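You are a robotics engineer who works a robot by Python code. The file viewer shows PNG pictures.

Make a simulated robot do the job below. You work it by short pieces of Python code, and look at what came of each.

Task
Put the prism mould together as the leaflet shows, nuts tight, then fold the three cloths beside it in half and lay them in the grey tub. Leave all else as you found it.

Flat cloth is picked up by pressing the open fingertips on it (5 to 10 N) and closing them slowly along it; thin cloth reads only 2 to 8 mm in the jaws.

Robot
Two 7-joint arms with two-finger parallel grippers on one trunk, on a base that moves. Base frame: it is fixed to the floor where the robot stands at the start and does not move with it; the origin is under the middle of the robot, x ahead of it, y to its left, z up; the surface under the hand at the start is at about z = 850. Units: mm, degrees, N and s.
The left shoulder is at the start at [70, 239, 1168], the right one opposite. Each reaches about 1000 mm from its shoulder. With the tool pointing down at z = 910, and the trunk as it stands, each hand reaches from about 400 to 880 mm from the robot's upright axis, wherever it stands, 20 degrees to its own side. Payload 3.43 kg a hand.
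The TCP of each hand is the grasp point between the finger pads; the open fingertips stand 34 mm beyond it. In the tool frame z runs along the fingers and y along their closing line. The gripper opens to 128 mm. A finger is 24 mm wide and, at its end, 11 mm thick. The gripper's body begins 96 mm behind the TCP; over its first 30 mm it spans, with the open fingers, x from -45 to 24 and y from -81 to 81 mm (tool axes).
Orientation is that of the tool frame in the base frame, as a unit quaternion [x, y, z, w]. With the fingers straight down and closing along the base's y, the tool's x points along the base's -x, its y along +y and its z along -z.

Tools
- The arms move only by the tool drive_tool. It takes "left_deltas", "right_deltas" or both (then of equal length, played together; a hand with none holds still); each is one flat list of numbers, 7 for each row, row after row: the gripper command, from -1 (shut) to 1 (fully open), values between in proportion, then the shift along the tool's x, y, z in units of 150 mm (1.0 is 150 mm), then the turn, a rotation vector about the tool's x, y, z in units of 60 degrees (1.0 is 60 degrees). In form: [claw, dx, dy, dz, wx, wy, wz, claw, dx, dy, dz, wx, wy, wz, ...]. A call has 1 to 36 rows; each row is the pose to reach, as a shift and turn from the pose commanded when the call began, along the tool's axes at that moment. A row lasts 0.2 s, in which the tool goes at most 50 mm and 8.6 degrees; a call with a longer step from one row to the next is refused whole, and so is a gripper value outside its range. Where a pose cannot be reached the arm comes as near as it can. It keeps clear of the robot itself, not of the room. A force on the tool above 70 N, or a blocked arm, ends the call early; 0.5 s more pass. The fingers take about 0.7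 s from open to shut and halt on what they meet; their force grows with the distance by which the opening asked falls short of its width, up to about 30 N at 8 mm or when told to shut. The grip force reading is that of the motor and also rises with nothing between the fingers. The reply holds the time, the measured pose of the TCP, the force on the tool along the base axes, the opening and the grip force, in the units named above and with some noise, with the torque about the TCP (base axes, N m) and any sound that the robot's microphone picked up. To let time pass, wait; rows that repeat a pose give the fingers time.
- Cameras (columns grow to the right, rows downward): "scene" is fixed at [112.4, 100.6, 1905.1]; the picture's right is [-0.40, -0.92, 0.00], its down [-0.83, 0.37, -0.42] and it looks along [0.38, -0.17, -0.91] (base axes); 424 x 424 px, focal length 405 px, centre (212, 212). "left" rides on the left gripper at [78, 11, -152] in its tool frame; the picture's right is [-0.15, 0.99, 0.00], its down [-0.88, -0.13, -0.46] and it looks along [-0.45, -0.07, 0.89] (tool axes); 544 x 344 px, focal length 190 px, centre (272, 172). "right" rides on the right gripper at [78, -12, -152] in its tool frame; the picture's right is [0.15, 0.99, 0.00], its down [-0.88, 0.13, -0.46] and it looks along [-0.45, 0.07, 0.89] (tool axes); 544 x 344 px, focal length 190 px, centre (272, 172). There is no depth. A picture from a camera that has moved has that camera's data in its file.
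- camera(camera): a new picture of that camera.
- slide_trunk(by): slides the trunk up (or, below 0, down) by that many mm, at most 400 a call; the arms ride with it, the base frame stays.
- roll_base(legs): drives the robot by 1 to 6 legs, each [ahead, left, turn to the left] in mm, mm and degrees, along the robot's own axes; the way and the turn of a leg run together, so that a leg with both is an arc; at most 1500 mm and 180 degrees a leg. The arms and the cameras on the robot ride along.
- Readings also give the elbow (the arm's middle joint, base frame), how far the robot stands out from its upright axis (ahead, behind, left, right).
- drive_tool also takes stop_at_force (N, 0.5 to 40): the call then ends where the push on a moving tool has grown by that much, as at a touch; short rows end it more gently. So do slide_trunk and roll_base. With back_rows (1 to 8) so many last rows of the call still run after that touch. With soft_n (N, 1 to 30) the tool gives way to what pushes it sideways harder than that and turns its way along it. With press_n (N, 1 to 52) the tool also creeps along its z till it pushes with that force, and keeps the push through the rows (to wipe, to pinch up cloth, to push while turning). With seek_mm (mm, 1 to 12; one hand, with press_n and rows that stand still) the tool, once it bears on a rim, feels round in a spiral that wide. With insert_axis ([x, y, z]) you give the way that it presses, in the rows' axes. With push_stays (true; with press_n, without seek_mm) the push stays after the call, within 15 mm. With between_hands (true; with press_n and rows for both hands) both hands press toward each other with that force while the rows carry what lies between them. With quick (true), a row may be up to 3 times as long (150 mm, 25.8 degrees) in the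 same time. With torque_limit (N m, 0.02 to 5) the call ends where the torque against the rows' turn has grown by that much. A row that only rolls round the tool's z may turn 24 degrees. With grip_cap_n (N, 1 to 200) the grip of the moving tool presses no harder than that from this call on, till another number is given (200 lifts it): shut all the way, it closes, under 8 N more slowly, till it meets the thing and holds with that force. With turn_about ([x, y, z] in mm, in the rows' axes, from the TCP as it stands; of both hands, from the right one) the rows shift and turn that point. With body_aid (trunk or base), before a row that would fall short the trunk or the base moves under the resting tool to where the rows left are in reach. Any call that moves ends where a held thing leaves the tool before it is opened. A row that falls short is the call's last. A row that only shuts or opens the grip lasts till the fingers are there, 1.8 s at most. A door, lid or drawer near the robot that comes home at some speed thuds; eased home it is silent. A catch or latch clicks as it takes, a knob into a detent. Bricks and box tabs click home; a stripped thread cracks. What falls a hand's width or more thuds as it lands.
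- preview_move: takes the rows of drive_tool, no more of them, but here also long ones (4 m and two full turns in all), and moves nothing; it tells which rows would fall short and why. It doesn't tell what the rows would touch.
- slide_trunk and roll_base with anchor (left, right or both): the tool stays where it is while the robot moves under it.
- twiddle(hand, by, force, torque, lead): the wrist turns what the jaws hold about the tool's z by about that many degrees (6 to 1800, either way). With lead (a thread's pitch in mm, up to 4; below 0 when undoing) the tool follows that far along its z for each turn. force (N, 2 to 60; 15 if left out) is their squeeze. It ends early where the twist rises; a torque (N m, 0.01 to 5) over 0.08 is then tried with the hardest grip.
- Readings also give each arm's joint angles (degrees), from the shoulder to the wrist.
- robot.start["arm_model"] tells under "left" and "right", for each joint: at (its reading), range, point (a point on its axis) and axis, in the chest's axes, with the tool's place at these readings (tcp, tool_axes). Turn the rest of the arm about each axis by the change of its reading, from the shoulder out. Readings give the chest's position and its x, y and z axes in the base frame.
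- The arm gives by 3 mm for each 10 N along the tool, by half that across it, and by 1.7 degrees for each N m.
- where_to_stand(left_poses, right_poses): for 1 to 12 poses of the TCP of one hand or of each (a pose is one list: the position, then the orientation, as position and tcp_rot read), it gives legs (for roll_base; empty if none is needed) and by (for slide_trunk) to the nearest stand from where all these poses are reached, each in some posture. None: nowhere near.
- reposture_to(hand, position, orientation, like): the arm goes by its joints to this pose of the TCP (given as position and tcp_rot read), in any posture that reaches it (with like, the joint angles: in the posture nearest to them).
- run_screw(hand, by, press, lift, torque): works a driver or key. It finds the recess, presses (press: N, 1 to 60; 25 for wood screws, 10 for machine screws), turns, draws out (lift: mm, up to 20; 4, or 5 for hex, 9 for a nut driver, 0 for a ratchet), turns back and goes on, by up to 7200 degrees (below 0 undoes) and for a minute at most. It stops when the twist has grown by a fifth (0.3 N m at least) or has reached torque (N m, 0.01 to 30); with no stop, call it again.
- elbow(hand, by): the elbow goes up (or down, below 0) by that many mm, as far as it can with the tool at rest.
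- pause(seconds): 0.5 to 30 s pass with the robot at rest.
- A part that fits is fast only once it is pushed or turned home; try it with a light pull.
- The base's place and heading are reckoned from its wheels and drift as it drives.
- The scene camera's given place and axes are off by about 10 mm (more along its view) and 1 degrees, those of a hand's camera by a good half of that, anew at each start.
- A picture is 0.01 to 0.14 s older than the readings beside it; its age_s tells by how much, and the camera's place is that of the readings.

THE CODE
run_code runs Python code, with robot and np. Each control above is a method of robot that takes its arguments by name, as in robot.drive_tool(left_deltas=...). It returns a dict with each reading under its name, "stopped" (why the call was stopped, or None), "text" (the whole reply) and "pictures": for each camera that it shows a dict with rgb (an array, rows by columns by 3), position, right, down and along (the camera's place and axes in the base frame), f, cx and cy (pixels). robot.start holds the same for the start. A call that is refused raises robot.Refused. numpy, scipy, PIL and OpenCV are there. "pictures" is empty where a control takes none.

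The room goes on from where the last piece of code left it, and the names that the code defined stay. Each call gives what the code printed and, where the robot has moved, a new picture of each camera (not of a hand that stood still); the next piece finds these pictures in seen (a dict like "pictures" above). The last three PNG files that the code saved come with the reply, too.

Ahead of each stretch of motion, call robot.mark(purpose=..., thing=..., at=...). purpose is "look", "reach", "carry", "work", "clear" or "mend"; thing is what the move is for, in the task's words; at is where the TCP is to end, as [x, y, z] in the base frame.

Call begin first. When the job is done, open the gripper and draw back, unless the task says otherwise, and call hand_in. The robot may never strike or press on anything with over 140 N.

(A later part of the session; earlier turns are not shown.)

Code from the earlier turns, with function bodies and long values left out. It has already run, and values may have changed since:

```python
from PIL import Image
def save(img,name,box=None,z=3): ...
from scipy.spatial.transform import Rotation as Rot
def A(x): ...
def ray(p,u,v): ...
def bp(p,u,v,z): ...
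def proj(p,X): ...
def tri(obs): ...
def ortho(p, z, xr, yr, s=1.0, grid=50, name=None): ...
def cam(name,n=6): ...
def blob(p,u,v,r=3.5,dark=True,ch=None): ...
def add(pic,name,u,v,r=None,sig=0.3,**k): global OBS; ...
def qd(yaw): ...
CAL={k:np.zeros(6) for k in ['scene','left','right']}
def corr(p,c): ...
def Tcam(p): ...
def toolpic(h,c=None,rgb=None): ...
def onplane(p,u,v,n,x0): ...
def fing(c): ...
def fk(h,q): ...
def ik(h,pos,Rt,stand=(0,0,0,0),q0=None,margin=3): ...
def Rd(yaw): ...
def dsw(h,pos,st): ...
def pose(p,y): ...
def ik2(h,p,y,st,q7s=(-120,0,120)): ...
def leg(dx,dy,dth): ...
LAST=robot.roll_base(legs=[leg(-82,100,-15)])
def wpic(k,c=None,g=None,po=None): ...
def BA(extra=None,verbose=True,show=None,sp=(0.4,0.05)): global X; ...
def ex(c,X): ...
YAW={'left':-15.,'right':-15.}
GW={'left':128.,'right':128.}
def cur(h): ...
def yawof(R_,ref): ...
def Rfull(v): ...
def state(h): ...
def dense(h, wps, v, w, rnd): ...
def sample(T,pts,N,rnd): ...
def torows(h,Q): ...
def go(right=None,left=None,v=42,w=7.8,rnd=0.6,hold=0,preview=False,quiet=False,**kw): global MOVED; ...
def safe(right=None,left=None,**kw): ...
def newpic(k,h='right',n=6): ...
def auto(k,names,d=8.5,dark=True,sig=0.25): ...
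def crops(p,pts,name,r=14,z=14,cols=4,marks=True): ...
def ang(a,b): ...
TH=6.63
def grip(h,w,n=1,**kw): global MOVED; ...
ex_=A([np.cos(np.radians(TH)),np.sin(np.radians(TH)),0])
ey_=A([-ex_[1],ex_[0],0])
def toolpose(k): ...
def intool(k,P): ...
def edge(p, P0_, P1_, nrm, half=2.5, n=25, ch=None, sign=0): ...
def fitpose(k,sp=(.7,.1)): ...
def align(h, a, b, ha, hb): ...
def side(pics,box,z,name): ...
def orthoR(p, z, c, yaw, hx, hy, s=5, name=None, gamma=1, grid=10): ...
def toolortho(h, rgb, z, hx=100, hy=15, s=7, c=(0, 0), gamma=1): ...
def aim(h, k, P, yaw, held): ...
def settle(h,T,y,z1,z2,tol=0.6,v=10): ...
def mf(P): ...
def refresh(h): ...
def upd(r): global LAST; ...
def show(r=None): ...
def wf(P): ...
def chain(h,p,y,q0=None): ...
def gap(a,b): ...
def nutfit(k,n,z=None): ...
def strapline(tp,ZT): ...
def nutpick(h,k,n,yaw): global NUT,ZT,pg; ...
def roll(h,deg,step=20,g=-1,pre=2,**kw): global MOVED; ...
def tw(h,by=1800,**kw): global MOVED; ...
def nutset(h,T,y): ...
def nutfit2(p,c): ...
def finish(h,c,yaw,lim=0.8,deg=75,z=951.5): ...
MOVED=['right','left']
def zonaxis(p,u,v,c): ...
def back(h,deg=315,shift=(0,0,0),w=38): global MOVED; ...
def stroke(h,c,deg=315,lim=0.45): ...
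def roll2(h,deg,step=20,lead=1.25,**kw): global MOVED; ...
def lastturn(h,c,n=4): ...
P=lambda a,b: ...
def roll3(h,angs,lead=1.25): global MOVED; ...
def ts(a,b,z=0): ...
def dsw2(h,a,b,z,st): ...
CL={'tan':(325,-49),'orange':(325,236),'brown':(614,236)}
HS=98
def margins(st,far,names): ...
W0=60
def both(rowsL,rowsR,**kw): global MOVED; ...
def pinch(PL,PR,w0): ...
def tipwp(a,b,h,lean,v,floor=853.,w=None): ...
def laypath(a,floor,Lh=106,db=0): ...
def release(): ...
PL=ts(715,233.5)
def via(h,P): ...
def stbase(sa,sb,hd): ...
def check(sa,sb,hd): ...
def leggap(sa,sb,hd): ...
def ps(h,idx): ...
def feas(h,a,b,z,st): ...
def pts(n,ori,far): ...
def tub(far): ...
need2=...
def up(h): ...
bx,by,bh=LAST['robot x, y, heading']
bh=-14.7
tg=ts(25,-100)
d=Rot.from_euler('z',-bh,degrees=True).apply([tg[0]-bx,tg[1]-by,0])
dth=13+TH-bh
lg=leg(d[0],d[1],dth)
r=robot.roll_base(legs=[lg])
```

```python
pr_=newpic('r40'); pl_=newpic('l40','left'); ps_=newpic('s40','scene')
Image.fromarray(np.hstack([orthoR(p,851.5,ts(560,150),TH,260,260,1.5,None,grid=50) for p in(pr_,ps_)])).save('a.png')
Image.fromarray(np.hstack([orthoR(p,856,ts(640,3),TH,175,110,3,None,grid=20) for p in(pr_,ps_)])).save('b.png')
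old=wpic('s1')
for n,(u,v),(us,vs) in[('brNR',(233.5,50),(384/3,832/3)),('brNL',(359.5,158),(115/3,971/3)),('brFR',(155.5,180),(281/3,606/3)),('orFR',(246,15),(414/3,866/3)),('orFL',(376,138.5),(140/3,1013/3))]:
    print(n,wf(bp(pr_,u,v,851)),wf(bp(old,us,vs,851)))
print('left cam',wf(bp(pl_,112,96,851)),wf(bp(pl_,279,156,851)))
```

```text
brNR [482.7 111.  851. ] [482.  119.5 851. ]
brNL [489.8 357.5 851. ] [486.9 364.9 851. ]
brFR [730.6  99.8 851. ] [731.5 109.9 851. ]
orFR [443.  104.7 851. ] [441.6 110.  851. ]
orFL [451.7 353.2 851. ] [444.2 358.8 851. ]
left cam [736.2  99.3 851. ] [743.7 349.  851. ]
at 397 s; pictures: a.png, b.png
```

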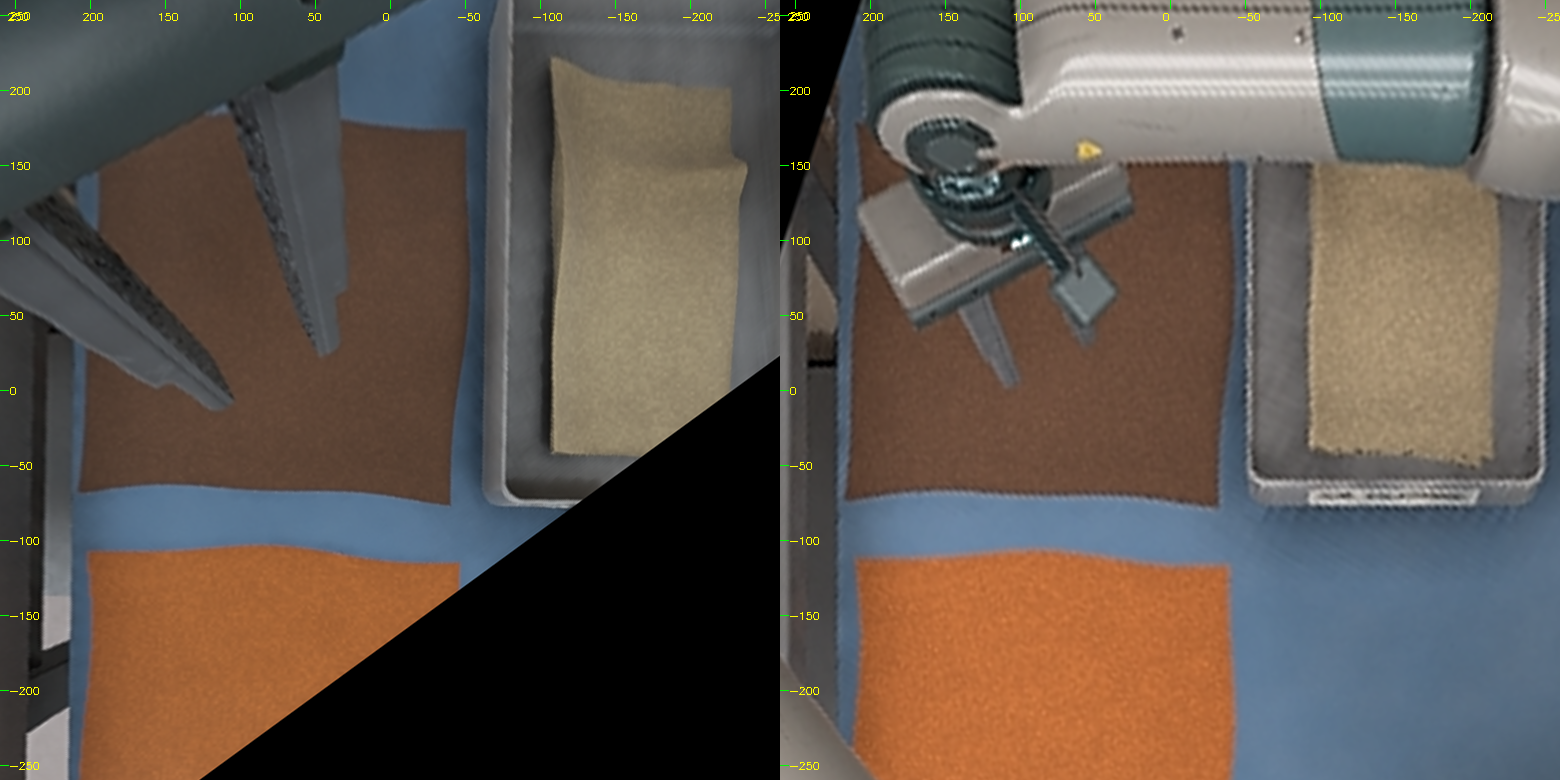

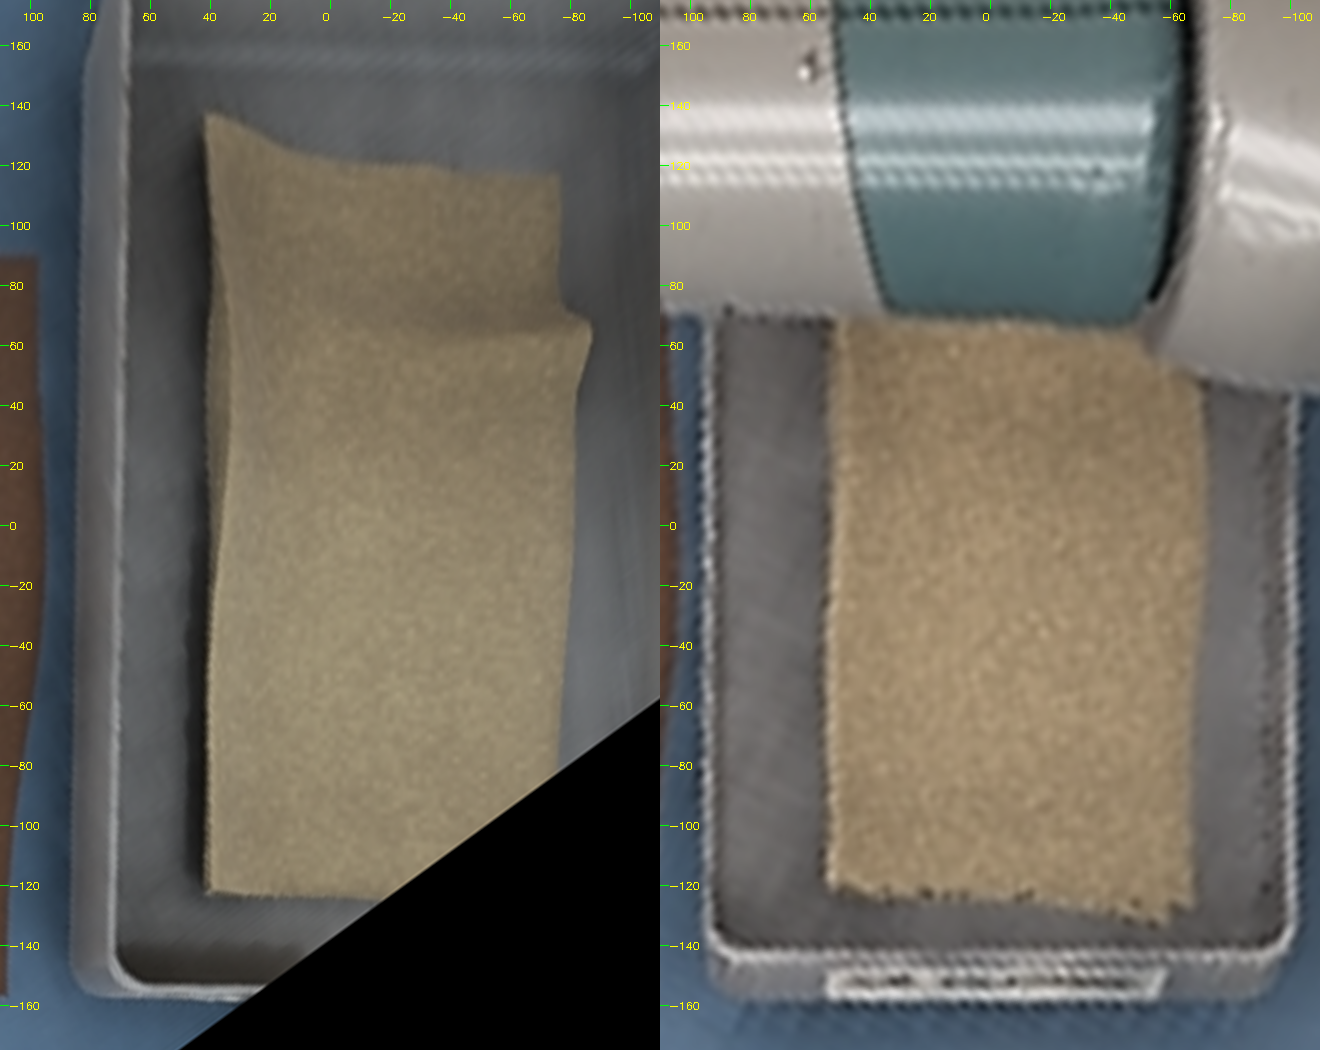

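```python
ex0,ey0,TH0=ex_.copy(),ey_.copy(),TH
def ts0(a,b,z=0): return A([0,0,z])+ex0*a+ey0*b
TH=TH0-0.75; ex_=A([np.cos(np.radians(TH)),np.sin(np.radians(TH)),0]); ey_=A([-ex_[1],ex_[0],0])
OO=ts0(481.5,107.7)-ex_*480-ey_*115
def ts(a,b,z=0): return OO+A([0,0,z])+ex_*a+ey_*b
def wf(P): P=A(P); return np.round([(P-OO)@ex_,(P-OO)@ey_,P[2]],1)
print([wf(bp(pr_,u,v,851)) for u,v in[(233.5,50),(359.5,158),(155.5,180),(246,15)]],wf(bp(pl_,112,96,851)),wf(bp(pl_,279,156,851)))
PL=ts(716,234); PR=ts(517,241)
robot.mark(purpose='reach',thing='brown cloth',at=[float(PL[0]),float(PL[1]),885])
safe(right=[((PR[0],PR[1],935),TH,W0,16),((PR[0],PR[1],899),None,None,16)],left=[((PL[0],PL[1],935),TH,W0,25),((PL[0],PL[1],899),None,None,16)]);
```

```text
[array([481.2, 118.3, 851. ]), array([485.1, 364.9, 851. ]), array([729.2, 110.4, 851. ]), array([441.5, 111.5, 851. ])] [734.8 110.  851. ] [739.1 359.7 851. ]
right pos [490.62, 291.65, 899.48] yaw 5.92 tilt -0.20 0.01 F [-1.1, 0.5, 0.4] T [-0.08, -0.19, 0.02] w 60.3 0.0 q [86.6, -13.9, -90.0, 68.8, -93.6, 89.6, -84.5]
left pos [687.91, 305.45, 898.77] yaw 5.95 tilt -0.04 0.07 F [-0.5, -0.1, 0.9] T [0.04, -0.06, 0.0] w 60.5 0.2 q [88.3, 23.5, -91.4, 66.5, -90.8, 87.3, -149.6]
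{'stopped': None, 'clock': 399.7, 'chest position': [39.6, -97.6, 1166.7]}
at 400 s; pictures: scene, right, left
```

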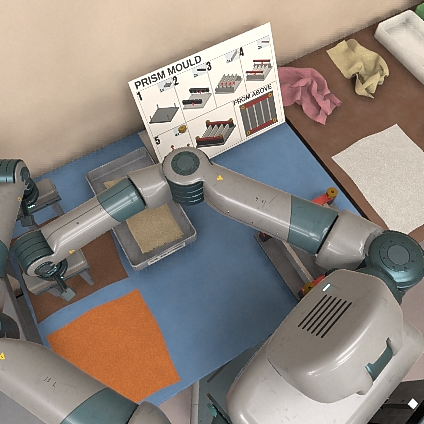

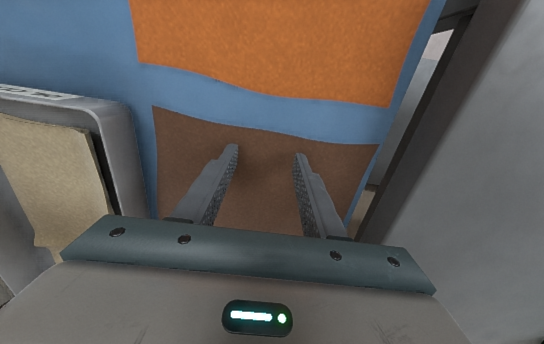

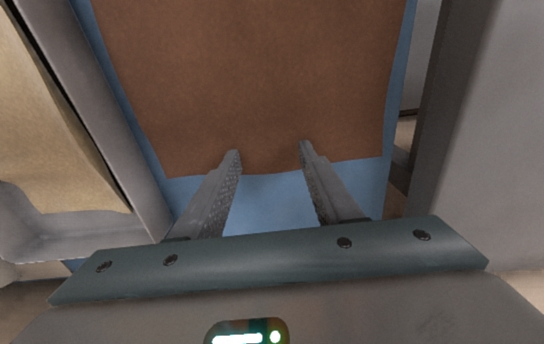

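```python
robot.mark(purpose='work',thing='brown cloth: pinch it on its middle line',at=[float(PL[0]),float(PL[1]),884])
r=pinch(PL,PR,W0)
```

```text
right pos [489.23, 291.37, 885.83] yaw 5.90 tilt -0.06 -0.07 F [0.5, -0.4, 3.6] T [-0.05, -0.03, 0.03] w 59.2 0.0 q [85.6, -13.9, -90.8, 68.9, -94.5, 88.6, -84.4]
left pos [688.68, 304.48, 886.06] yaw 5.98 tilt -0.08 0.00 F [-1.2, -0.1, 3.2] T [0.04, -0.13, 0.01] w 57.8 0.4 q [87.3, 23.3, -91.7, 66.1, -91.3, 86.3, -149.7]
{'stopped': None, 'clock': 401.5, 'chest position': [39.3, -98.1, 1166.7]}
right pos [489.05, 291.2, 885.72] yaw 6.00 tilt 0.12 -0.09 F [0.2, 0.4, 5.8] T [-0.29, -0.01, 0.01] w 2.3 30.4 q [85.5, -13.8, -90.9, 68.9, -94.5, 88.4, -84.5]
left pos [688.57, 304.6, 885.81] yaw 5.92 tilt 0.04 -0.26 F [-1.6, -0.9, 7.9] T [0.13, -0.01, -0.02] w 2.3 30.3 q [87.2, 23.3, -91.7, 66.1, -91.6, 86.1, -149.8]
{'stopped': None, 'clock': 406.9, 'chest position': [38.2, -98.8, 1166.7]}
at 407 s; pictures: scene, right, left
```

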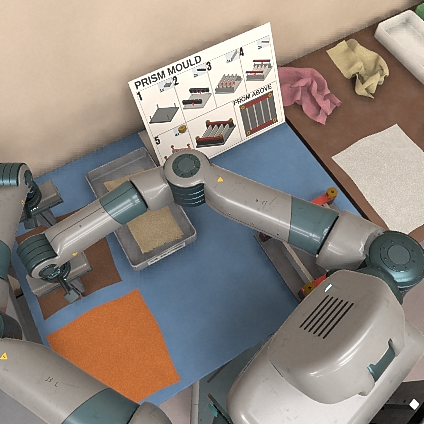

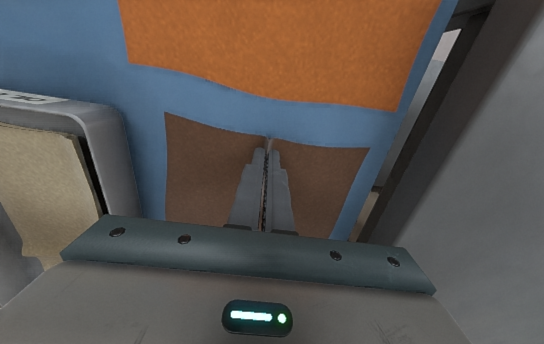

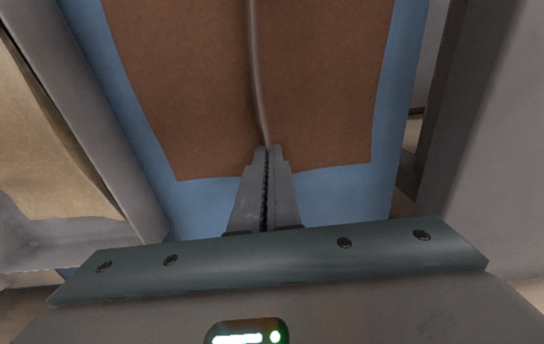

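```python
pl=cur('left')[0]; pr=cur('right')[0]; wl,wr=wf(pl),wf(pr); sp=float(np.linalg.norm(pl-pr))+1; print(sp)
aR,aL=641-sp/2,641+sp/2
robot.mark(purpose='carry',thing='brown cloth, folded in half, into the grey tub',at=[float(x) for x in tipwp(aL,34,11,30,8,857)[0]])
def lift(w,a1): return [(ts(w[0],w[1],900),TH,None,8),(ts(w[0],w[1]-4,1030),None,None,22),(ts(w[0]+6,w[1]-50,1056),None,None,24),(ts(a1,-50,1056),None,None,26),(ts(a1,-66,1030),None,None,12)]
safe(right=lift(wr,aR),left=lift(wl,aL));
q=cam('left'); save(q['rgb'],'a.png',(100,0,420,260),4)
```

```text
200.96949392344825
right pos [544.47, -11.63, 1025.28] yaw 5.53 tilt 0.23 0.26 F [0.6, 0.3, 0.1] T [-0.05, -0.08, 0.02] w 2.3 30.1 q [95.9, 27.7, -81.6, 114.6, -80.7, 97.6, -79.0]
left pos [744.33, 9.55, 1025.27] yaw 5.85 tilt 0.13 0.13 F [-1.0, 0.0, 0.0] T [-0.02, 0.02, 0.0] w 2.3 29.8 q [97.9, -10.1, -87.7, 44.2, -85.5, 96.1, -138.1]
{'stopped': None, 'clock': 413.2, 'chest position': [40.4, -100.6, 1167.3]}
at 414 s; pictures: scene, right, left, a.png
```

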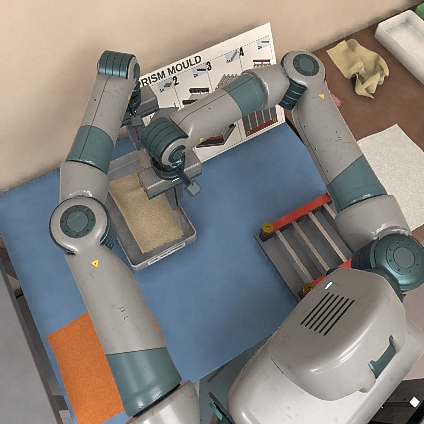

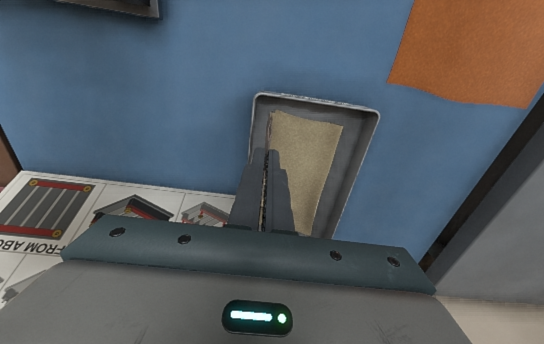

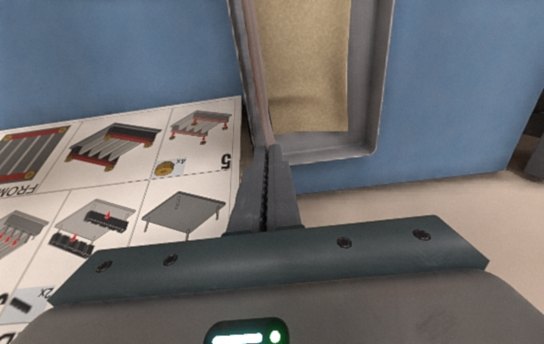

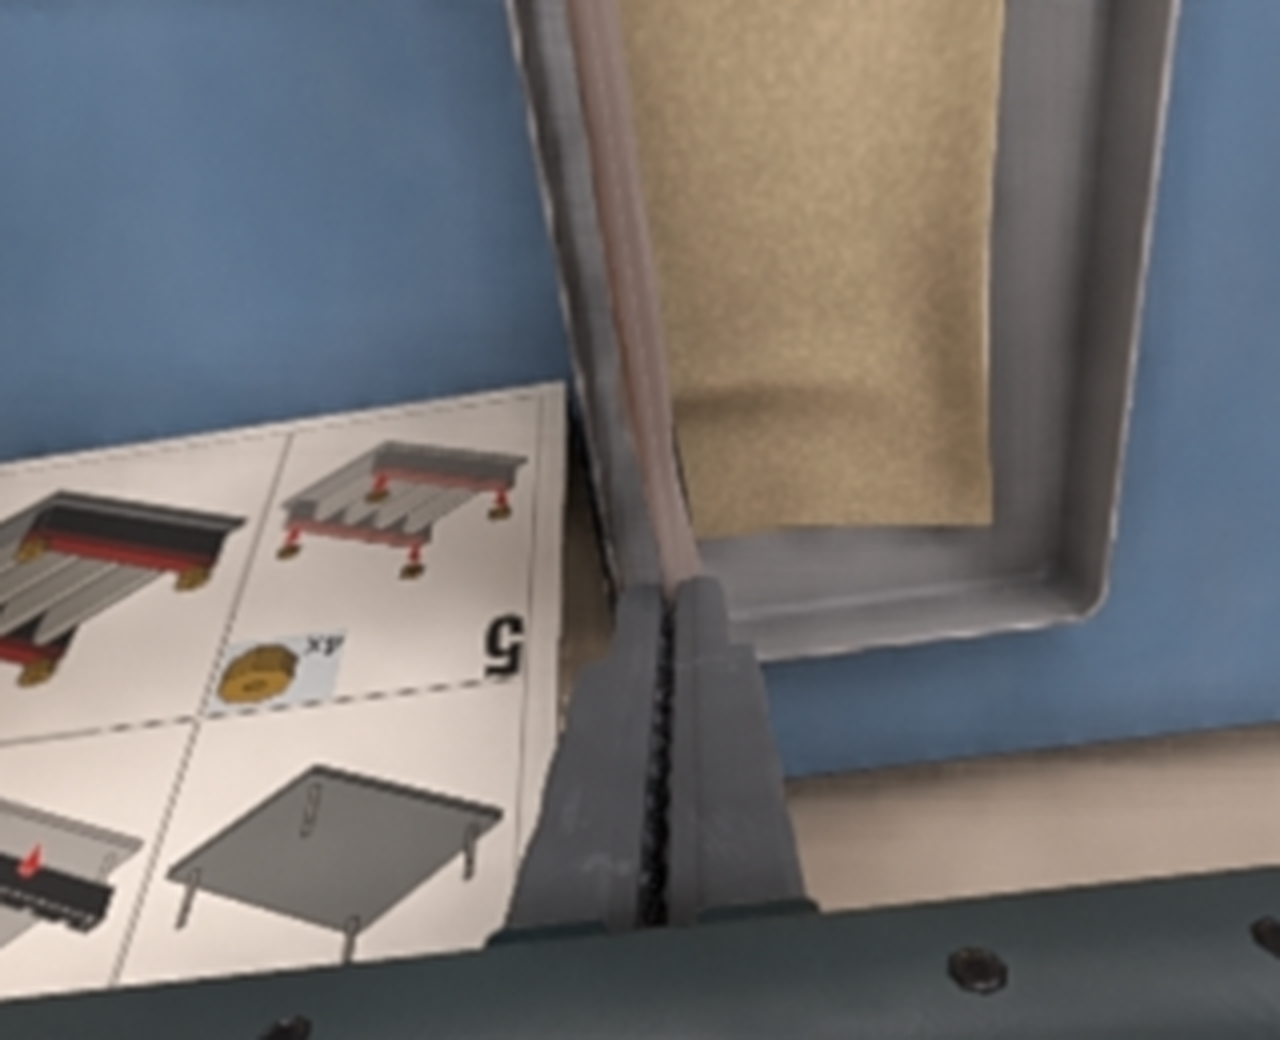

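```python
def laypath2(a,floor):
    return [tipwp(a,b,h,l,v,floor) for b,h,l,v in[(-64,118,0,12),(-48,99,4,11),(-19,71,13,13),(16,37,24,13),(38,11,30,9)]]
safe(right=laypath2(aR,857),left=laypath2(aL,857))
robot.mark(purpose='clear',thing='brown cloth',at=[float(x) for x in ts(aL,90,960)])
release()
q=cam('left'); save(q['rgb'],'a.png',(100,0,420,260),4)
q=cam('right'); save(q['rgb'],'b.png',(100,0,420,260),4)
```

```text
right pos [531.44, 111.3, 897.24] yaw 5.92 tilt -29.86 -3.09 F [1.9, 1.0, 1.4] T [-0.03, 0.19, -0.13] w 2.3 29.6 q [96.3, -6.5, -108.9, 79.6, -76.9, 101.7, -83.9]
left pos [731.3, 131.44, 898.83] yaw 5.87 tilt -29.86 -2.99 F [0.2, -1.0, 1.4] T [0.2, 0.13, -0.06] w 2.3 30.0 q [79.3, 14.5, -77.1, 58.8, -78.1, 78.3, -152.1]
{'stopped': None, 'clock': 418.1, 'chest position': [39.7, -98.3, 1167.2]}
right pos [530.55, 123.76, 923.24] yaw 5.93 tilt -29.91 -3.05 F [0.3, 1.1, 0.4] T [-0.17, 0.11, -0.09] w 15.3 0.1 q [100.6, -8.7, -110.8, 77.5, -72.1, 100.8, -85.9]
left pos [730.08, 144.87, 923.86] yaw 5.84 tilt -29.92 -2.94 F [0.7, -0.9, -0.9] T [0.06, 0.04, -0.03] w 15.3 0.0 q [81.1, 15.7, -76.3, 59.2, -77.0, 80.4, -152.0]
{'stopped': None, 'clock': 421.0, 'chest position': [39.9, -98.3, 1166.6]}
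at 421 s; pictures: scene, right, left, a.png, b.png
```

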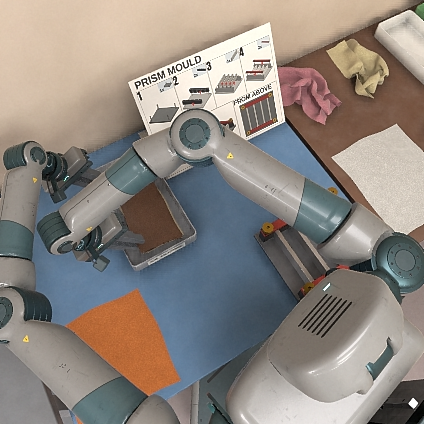

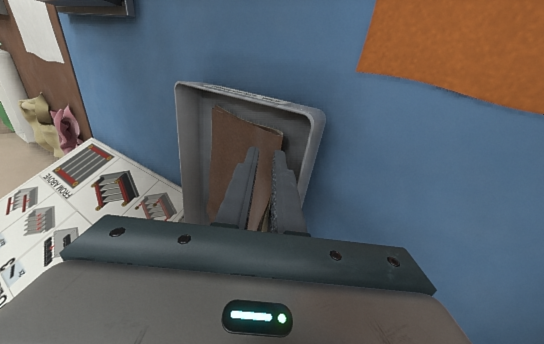

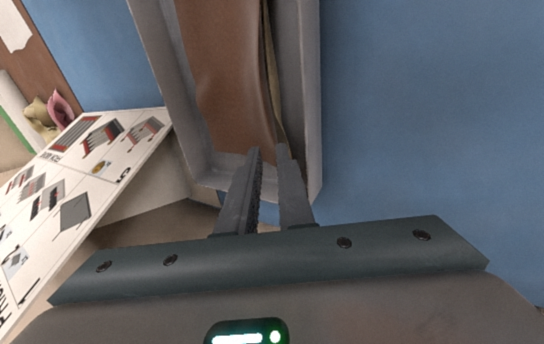

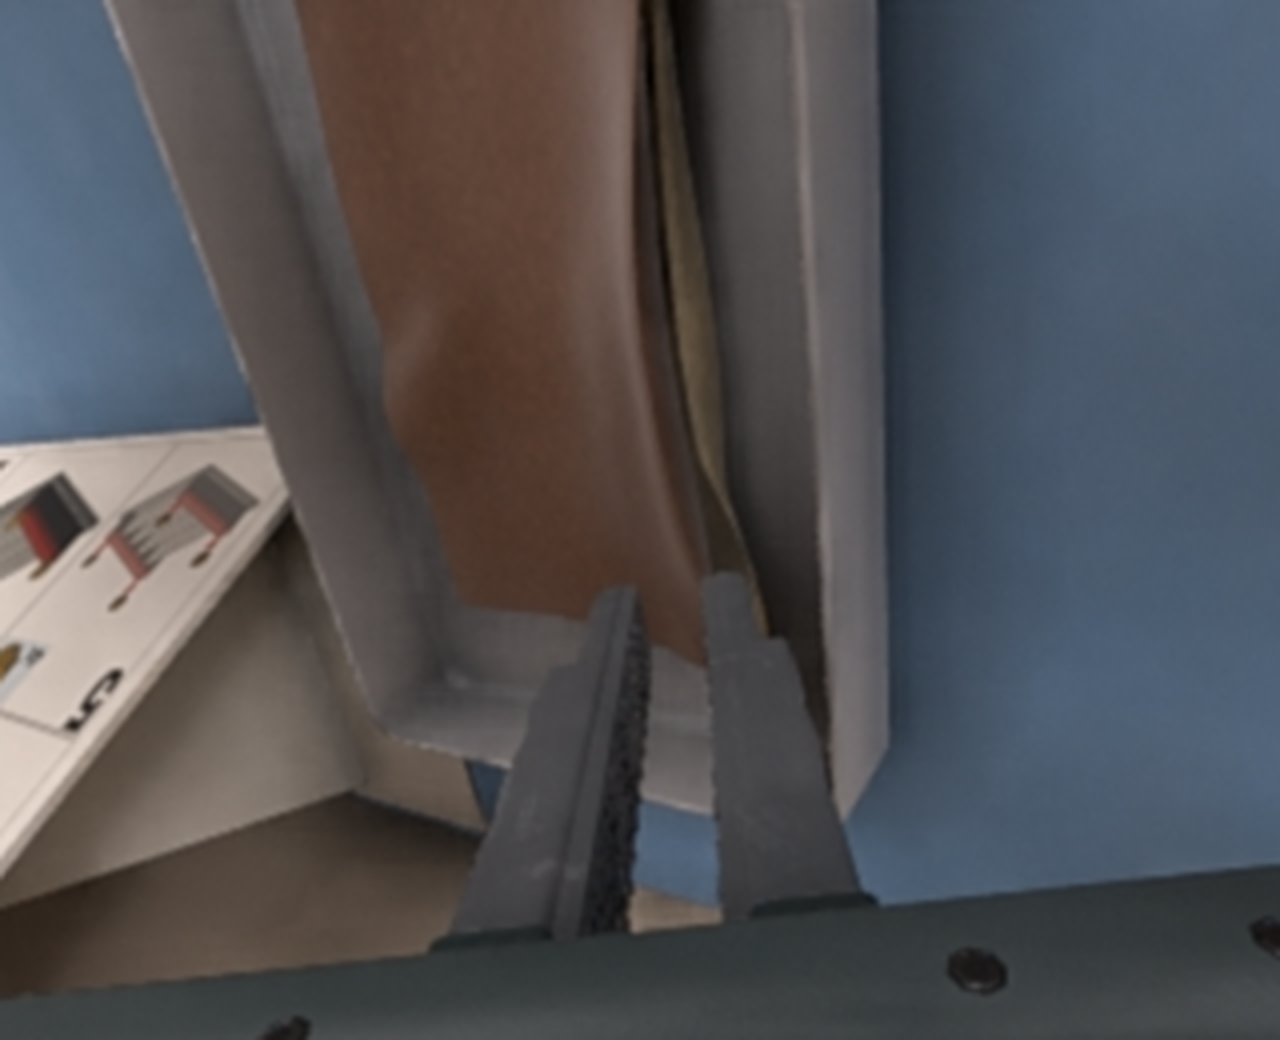

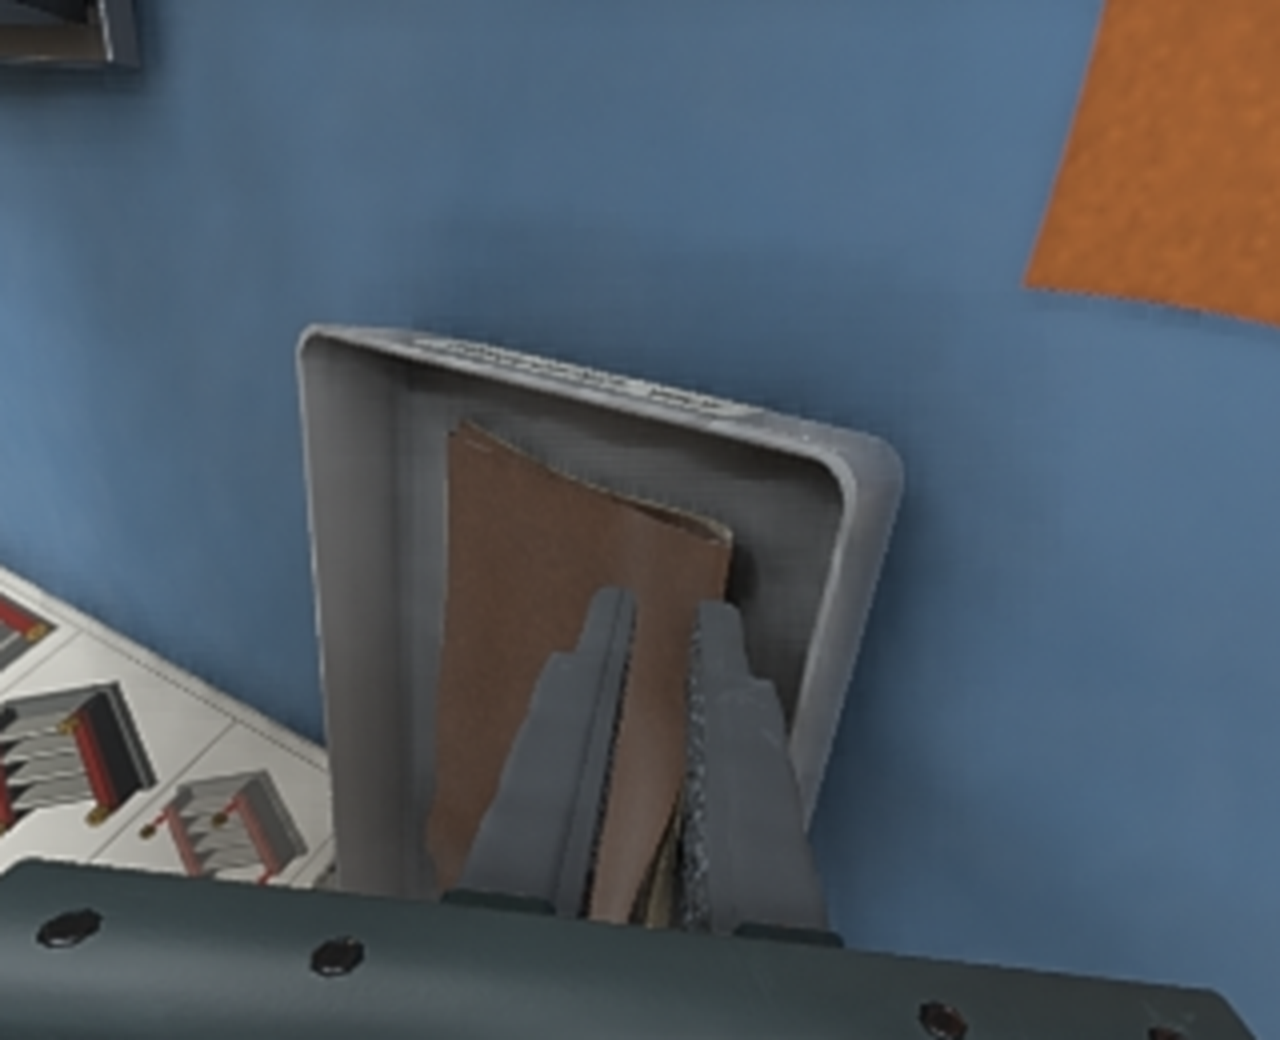

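```python
def pair(ca,cb,z,rot,sp,v=None,w=None,lean=0):
    e=A([np.cos(np.radians(rot)),np.sin(np.radians(rot))])*sp/2
    tl=(-lean*ex_[0],-lean*ex_[1])
    return {'left':(ts(ca+e[0],cb+e[1],z),TH+rot,w,v,tl),'right':(ts(ca-e[0],cb-e[1],z),TH+rot,w,v,tl)}
def pairgo(seq,rows,preview=False,**kw):
    # seq: pair poses; rows: rows spent on the way to each
    Qs={}
    for h in('left','right'):
        pts=[state(h)]
        for s in seq:
            P,yw,w,v,tl=s[h]; pts.append(np.r_[P,yw,tl,pts[-1][6] if w is None else w])
        T=np.r_[0,np.cumsum(rows)]; N=int(np.ceil(T[-1]+2)); Qs[h]=sample(T,A(pts),N,.8)
    d=[np.linalg.norm(u[:3]-v[:3]) for u,v in zip(Qs['left'],Qs['right'])]
    st=max(np.linalg.norm(np.diff(q[:,:3],axis=0),axis=1).max() for q in Qs.values()); sw=max(np.linalg.norm(np.diff(q[:,3:6],axis=0),axis=1).max() for q in Qs.values())
    args={h+'_deltas':torows(h,Qs[h]) for h in Qs}; t=robot.preview_move(**args)['text']
    print(N,'rows; spacing %.1f..%.1f; steps %.1f %.1f;'%(min(d),max(d),st,sw),t)
    if preview or 'every row is in reach' not in t: return Qs
    global MOVED
    r=robot.drive_tool(**args,**kw); upd(r); MOVED=['right','left']
    for h in Qs: GW[h]=Qs[h][-1][6]; YAW[h]=yawof(cur(h)[1],Qs[h][-1][3])
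    show(); return Qs
w=(wf(cur('left')[0])+wf(cur('right')[0]))/2
rot=88.3; seq=[pair(w[0],w[1]+22,965,0,201,w=25,lean=20),pair(560,150,975,22,203,w=45,lean=6),pair(470,190,972,45,203,w=W0),pair(385,220,962,68,203),pair(321.5,234.5,935,rot,199),pair(321.5,234.5,899,rot,199)]
PL,PR=seq[-1]['left'][0],seq[-1]['right'][0]
robot.mark(purpose='reach',thing='orange cloth',at=[float(PL[0]),float(PL[1]),885])
Q=pairgo(seq,[2.3,3.6,3.4,3.2,3,2.2])
```

```text
20 rows; spacing 197.6..200.8; steps 39.7 7.1; every row is in reach
right pos [301.46, 166.24, 897.82] yaw 94.13 tilt -0.26 -0.31 F [-0.4, 1.2, 0.2] T [-0.22, -0.07, 0.02] w 60.5 0.1 q [94.9, -10.3, -98.8, 112.6, -89.3, 79.6, -133.1]
left pos [290.35, 365.01, 898.18] yaw 94.15 tilt -0.07 -0.21 F [-0.3, 0.2, 0.6] T [-0.01, -0.04, 0.0] w 60.3 0.2 q [87.6, 75.3, -93.6, 139.3, -95.2, 86.5, -40.3]
{'stopped': None, 'clock': 425.7, 'chest position': [37.3, -97.3, 1166.9]}
at 426 s; pictures: scene, right, left
```

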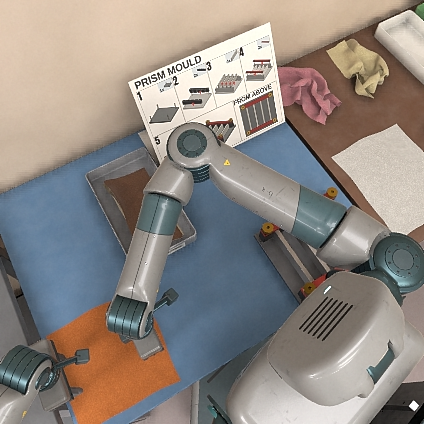

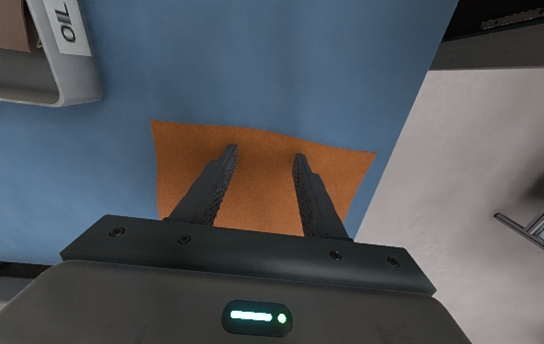

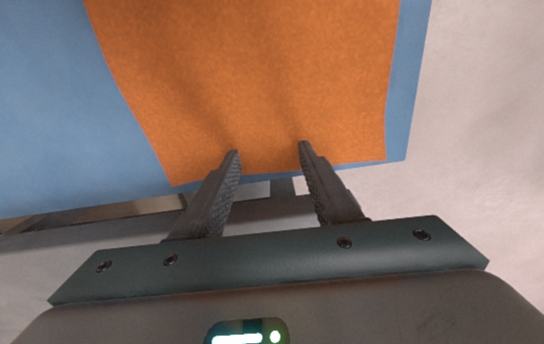

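```python
cr=[bp(toolpic('right'),u,v,46.5) for u,v in[(151,120.5),(376,152.5)]]; cl=[bp(toolpic('left'),u,v,47) for u,v in[(171.5,186.5),(386,160)]]
print(np.round(cr),np.round(cl))
PR=cur('right')[0]+cur('right')[1]@A([0,(cr[0][1]+cr[1][1])/2,0]); PL=cur('left')[0]+cur('left')[1]@A([0,(cl[0][1]+cl[1][1])/2,0])
def pinch(PL,PR,w0,yw):
    go(right=[((PR[0],PR[1],885.5),yw,None,5)],left=[((PL[0],PL[1],885.5),yw,None,5)],rnd=0,stop_at_force=6,quiet=True)
    ws=[w0]*4+list(np.linspace(w0,0,11)[1:])+[0,0]
    rows=sum([[w/64-1,0,0,0,0,0,0] for w in ws],[])
    r=both(rows,rows,press_n=7); GW.update(left=0,right=0); return r
robot.mark(purpose='work',thing='orange cloth: pinch it on its middle line',at=[float(PL[0]),float(PL[1]),884])
r=pinch(PL,PR,W0,TH+rot)
```

```text
[[  21. -125.   46.]
 [  22.  124.   46.]] [[ -28. -123.   47.]
 [ -28.  129.   47.]]
right pos [301.92, 166.87, 885.64] yaw 94.49 tilt 0.21 0.01 F [0.8, 2.6, 7.1] T [-0.24, -0.05, 0.02] w 2.5 30.3 q [93.7, -10.1, -99.9, 112.3, -90.9, 78.7, -133.6]
left pos [286.14, 364.3, 885.84] yaw 94.19 tilt 0.07 0.12 F [-4.2, -1.6, 6.5] T [-0.01, 0.05, 0.03] w 6.1 5.7 q [85.6, 75.4, -94.1, 139.4, -97.1, 85.7, -40.1]
{'stopped': None, 'clock': 435.9, 'chest position': [36.4, -98.1, 1166.9]}
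at 436 s; pictures: scene, right, left
```

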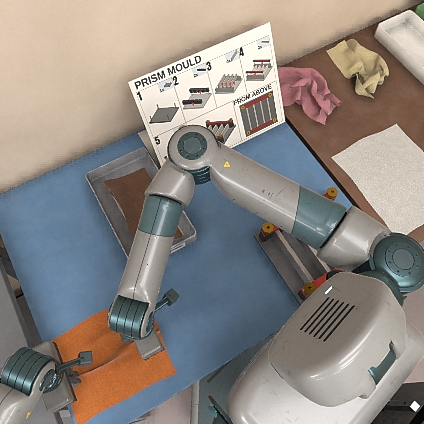

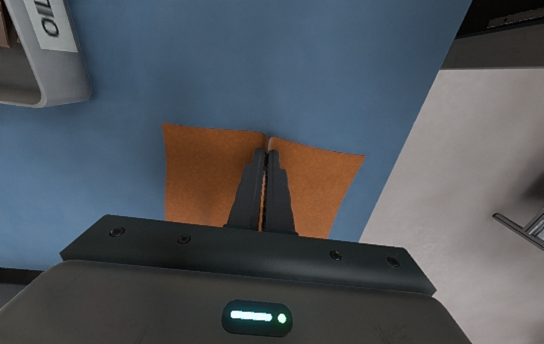

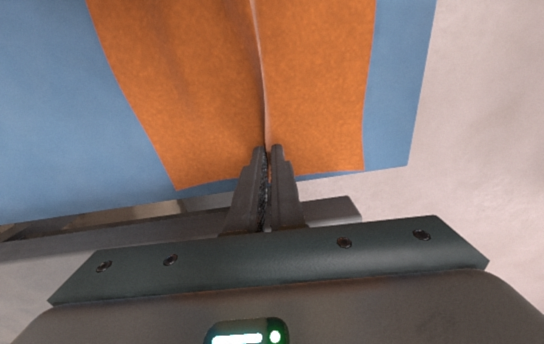

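```python
print(r['text'][-400:])
grip('left',0,n=2)
q=cam('left'); q2=cam('right')
print(np.round([bp(toolpic('left'),u,v,34.7) for u,v in[(176,190),(364,171)]]),np.round([bp(toolpic('right'),u,v,34.5) for u,v in[(163.5,124),(366,155.5)]]))
Image.fromarray(np.hstack([orthoR(corr(p,CAL[h]),851.5,ts(321.5,234.5),TH,150,150,2.6,None,grid=20) for h,p in(('left',q),('right',q2))])).save('a.png')
save(q['rgb'],'b.png',(160,0,400,240),5)
```

```text
, -71.0, 1188.0]
left joints allow a turn about the tool's z of: [130.0, -210.0]
right joints allow a turn about the tool's z of: [300.0, -30.0]
trunk travel left (down, up): [-647.0, 293.0]
robot x, y, heading: [32.2, -99.9, 18.7]
stands out: [560.0, 300.0, 720.0, 310.0]
chest position: [36.4, -98.1, 1166.9]
chest axes: [[0.9474, 0.3201, -0.0022], [-0.3201, 0.9474, -0.002], [0.0015, 0.0026, 1.0]]
left pos [286.12, 364.29, 885.83] yaw 94.19 tilt 0.07 0.12 F [-4.3, -1.6, 6.4] T [-0.01, 0.05, 0.03] w 6.1 5.5 q [85.6, 75.4, -94.1, 139.4, -97.1, 85.7, -40.1]
{'stopped': None, 'clock': 436.4, 'chest position': [36.4, -98.2, 1166.9]}
[[ -27. -111.   35.]
 [ -32.  100.   35.]] [[  23. -106.   34.]
 [  21.  107.   34.]]
at 436 s; pictures: scene, a.png, b.png
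```

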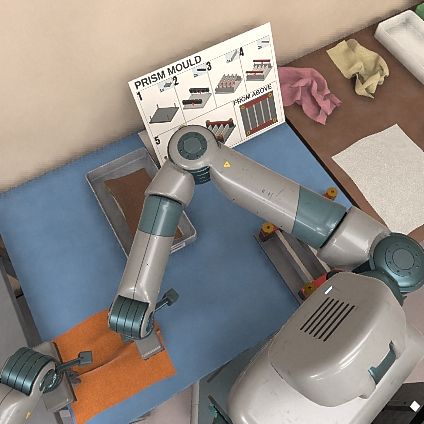

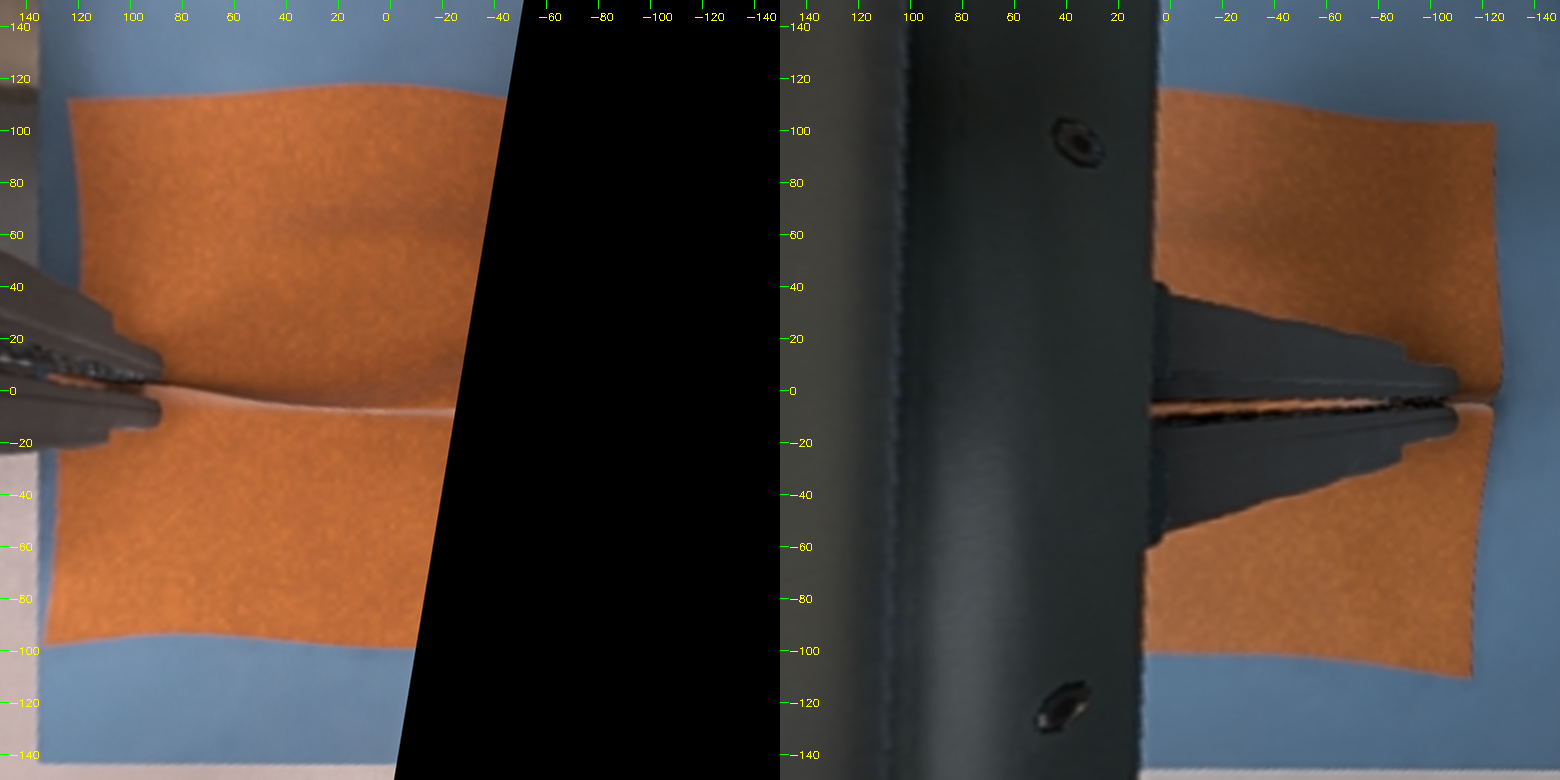

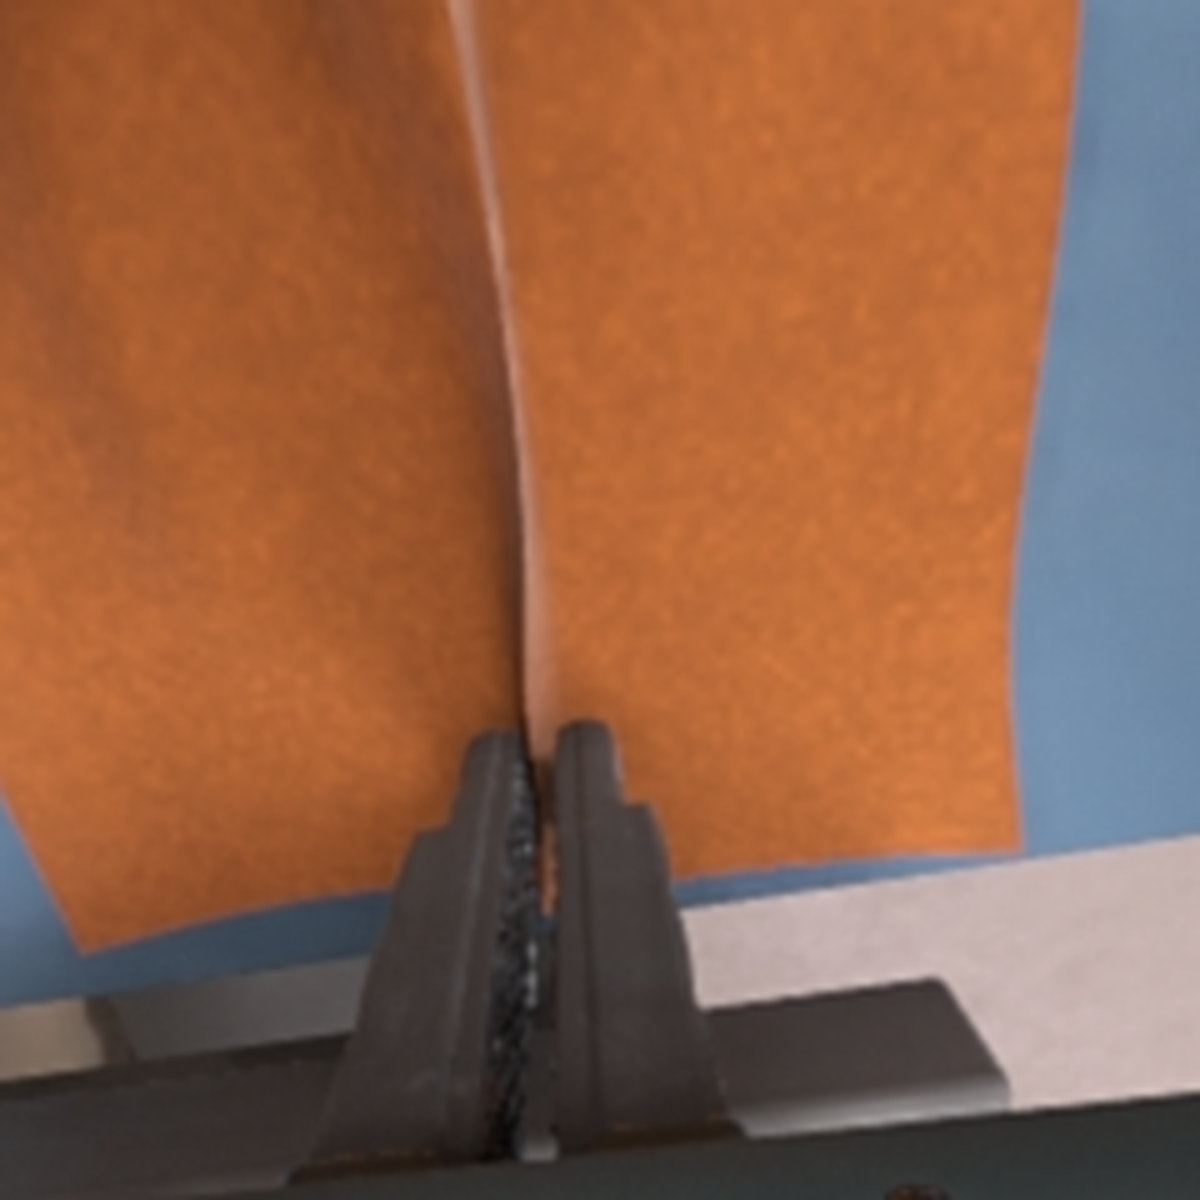

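```python
print(GW, YAW)
show()
```

```text
{'left': 0, 'right': 0} {'left': np.float64(94.1211967175832), 'right': np.float64(94.14000410591746)}
left pos [286.12, 364.29, 885.83] yaw 94.19 tilt 0.07 0.12 F [-4.3, -1.6, 6.4] T [-0.01, 0.05, 0.03] w 6.1 5.5 q [85.6, 75.4, -94.1, 139.4, -97.1, 85.7, -40.1]
{'stopped': None, 'clock': 436.4, 'chest position': [36.4, -98.2, 1166.9]}
at 436 s; pictures: none, as the robot has not moved
```

```python
pl=robot.camera(camera='left')['pictures']['left']; pr=robot.camera(camera='right')['pictures']['right']; ps=robot.camera(camera='scene')['pictures']['scene']
from PIL import Image
Image.fromarray(pl['rgb']).resize((1088,688),Image.LANCZOS).save('l.png')
Image.fromarray(pr['rgb']).resize((1088,688),Image.LANCZOS).save('r.png')
Image.fromarray(ps['rgb']).resize((848,848),Image.LANCZOS).save('s.png')
print({k:v for k,v in LAST.items() if k not in('pictures','text')})
```

```text
{'stopped': None, 'clock': 436.4, 'left_position': [286.12, 364.29, 885.83], 'left_tcp_rot': [0.7324817203894276, -0.680785622493259, -0.0011799990409555807, 0.00027037764956860255], 'left_force': [-4.3, -1.6, 6.4], 'left_mean force': [-4.02, -1.56, 6.51], 'left_ft_torque': [-0.01, 0.05, 0.03], 'left_grip_width': 6.1, 'left_grip_force': 5.5, 'left_joint angles': [85.6, 75.4, -94.1, 139.4, -97.1, 85.7, -40.1], 'left_elbow': [26.0, 577.0, 1154.0], 'right_position': [301.91, 166.87, 885.64], 'right_tcp_rot': [0.7342418052569135, -0.6788855852324411, -0.0013221993032331925, -0.0012591130517635792], 'right_force': [0.6, 2.5, 6.5], 'right_mean force': [0.78, 2.49, 6.72], 'right_ft_torque': [-0.19, -0.09, 0.01], 'right_grip_width': 2.5, 'right_grip_force': 29.8, 'right_joint angles': [93.7, -10.1, -99.9, 112.3, -90.9, 78.7, -133.6], 'right_elbow': [537.0, -71.0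, 1188.0], "left joints allow a turn about the tool's z of": [130.0, -210.0], 'trunk travel left (down, up)': [-647.0, 293.0], 'robot x, y, heading': [32.2, -99.9, 18.7], 'stands out': [560.0, 300.0, 720.0, 310.0], 'chest position': [36.4, -98.2, 1166.9], 'chest axes': [[0.9474, 0.3201, -0.0022], [-0.3201, 0.9474, -0.002], [0.0015, 0.0026, 1.0]]}
at 436 s; pictures: l.png, r.png, s.png
```

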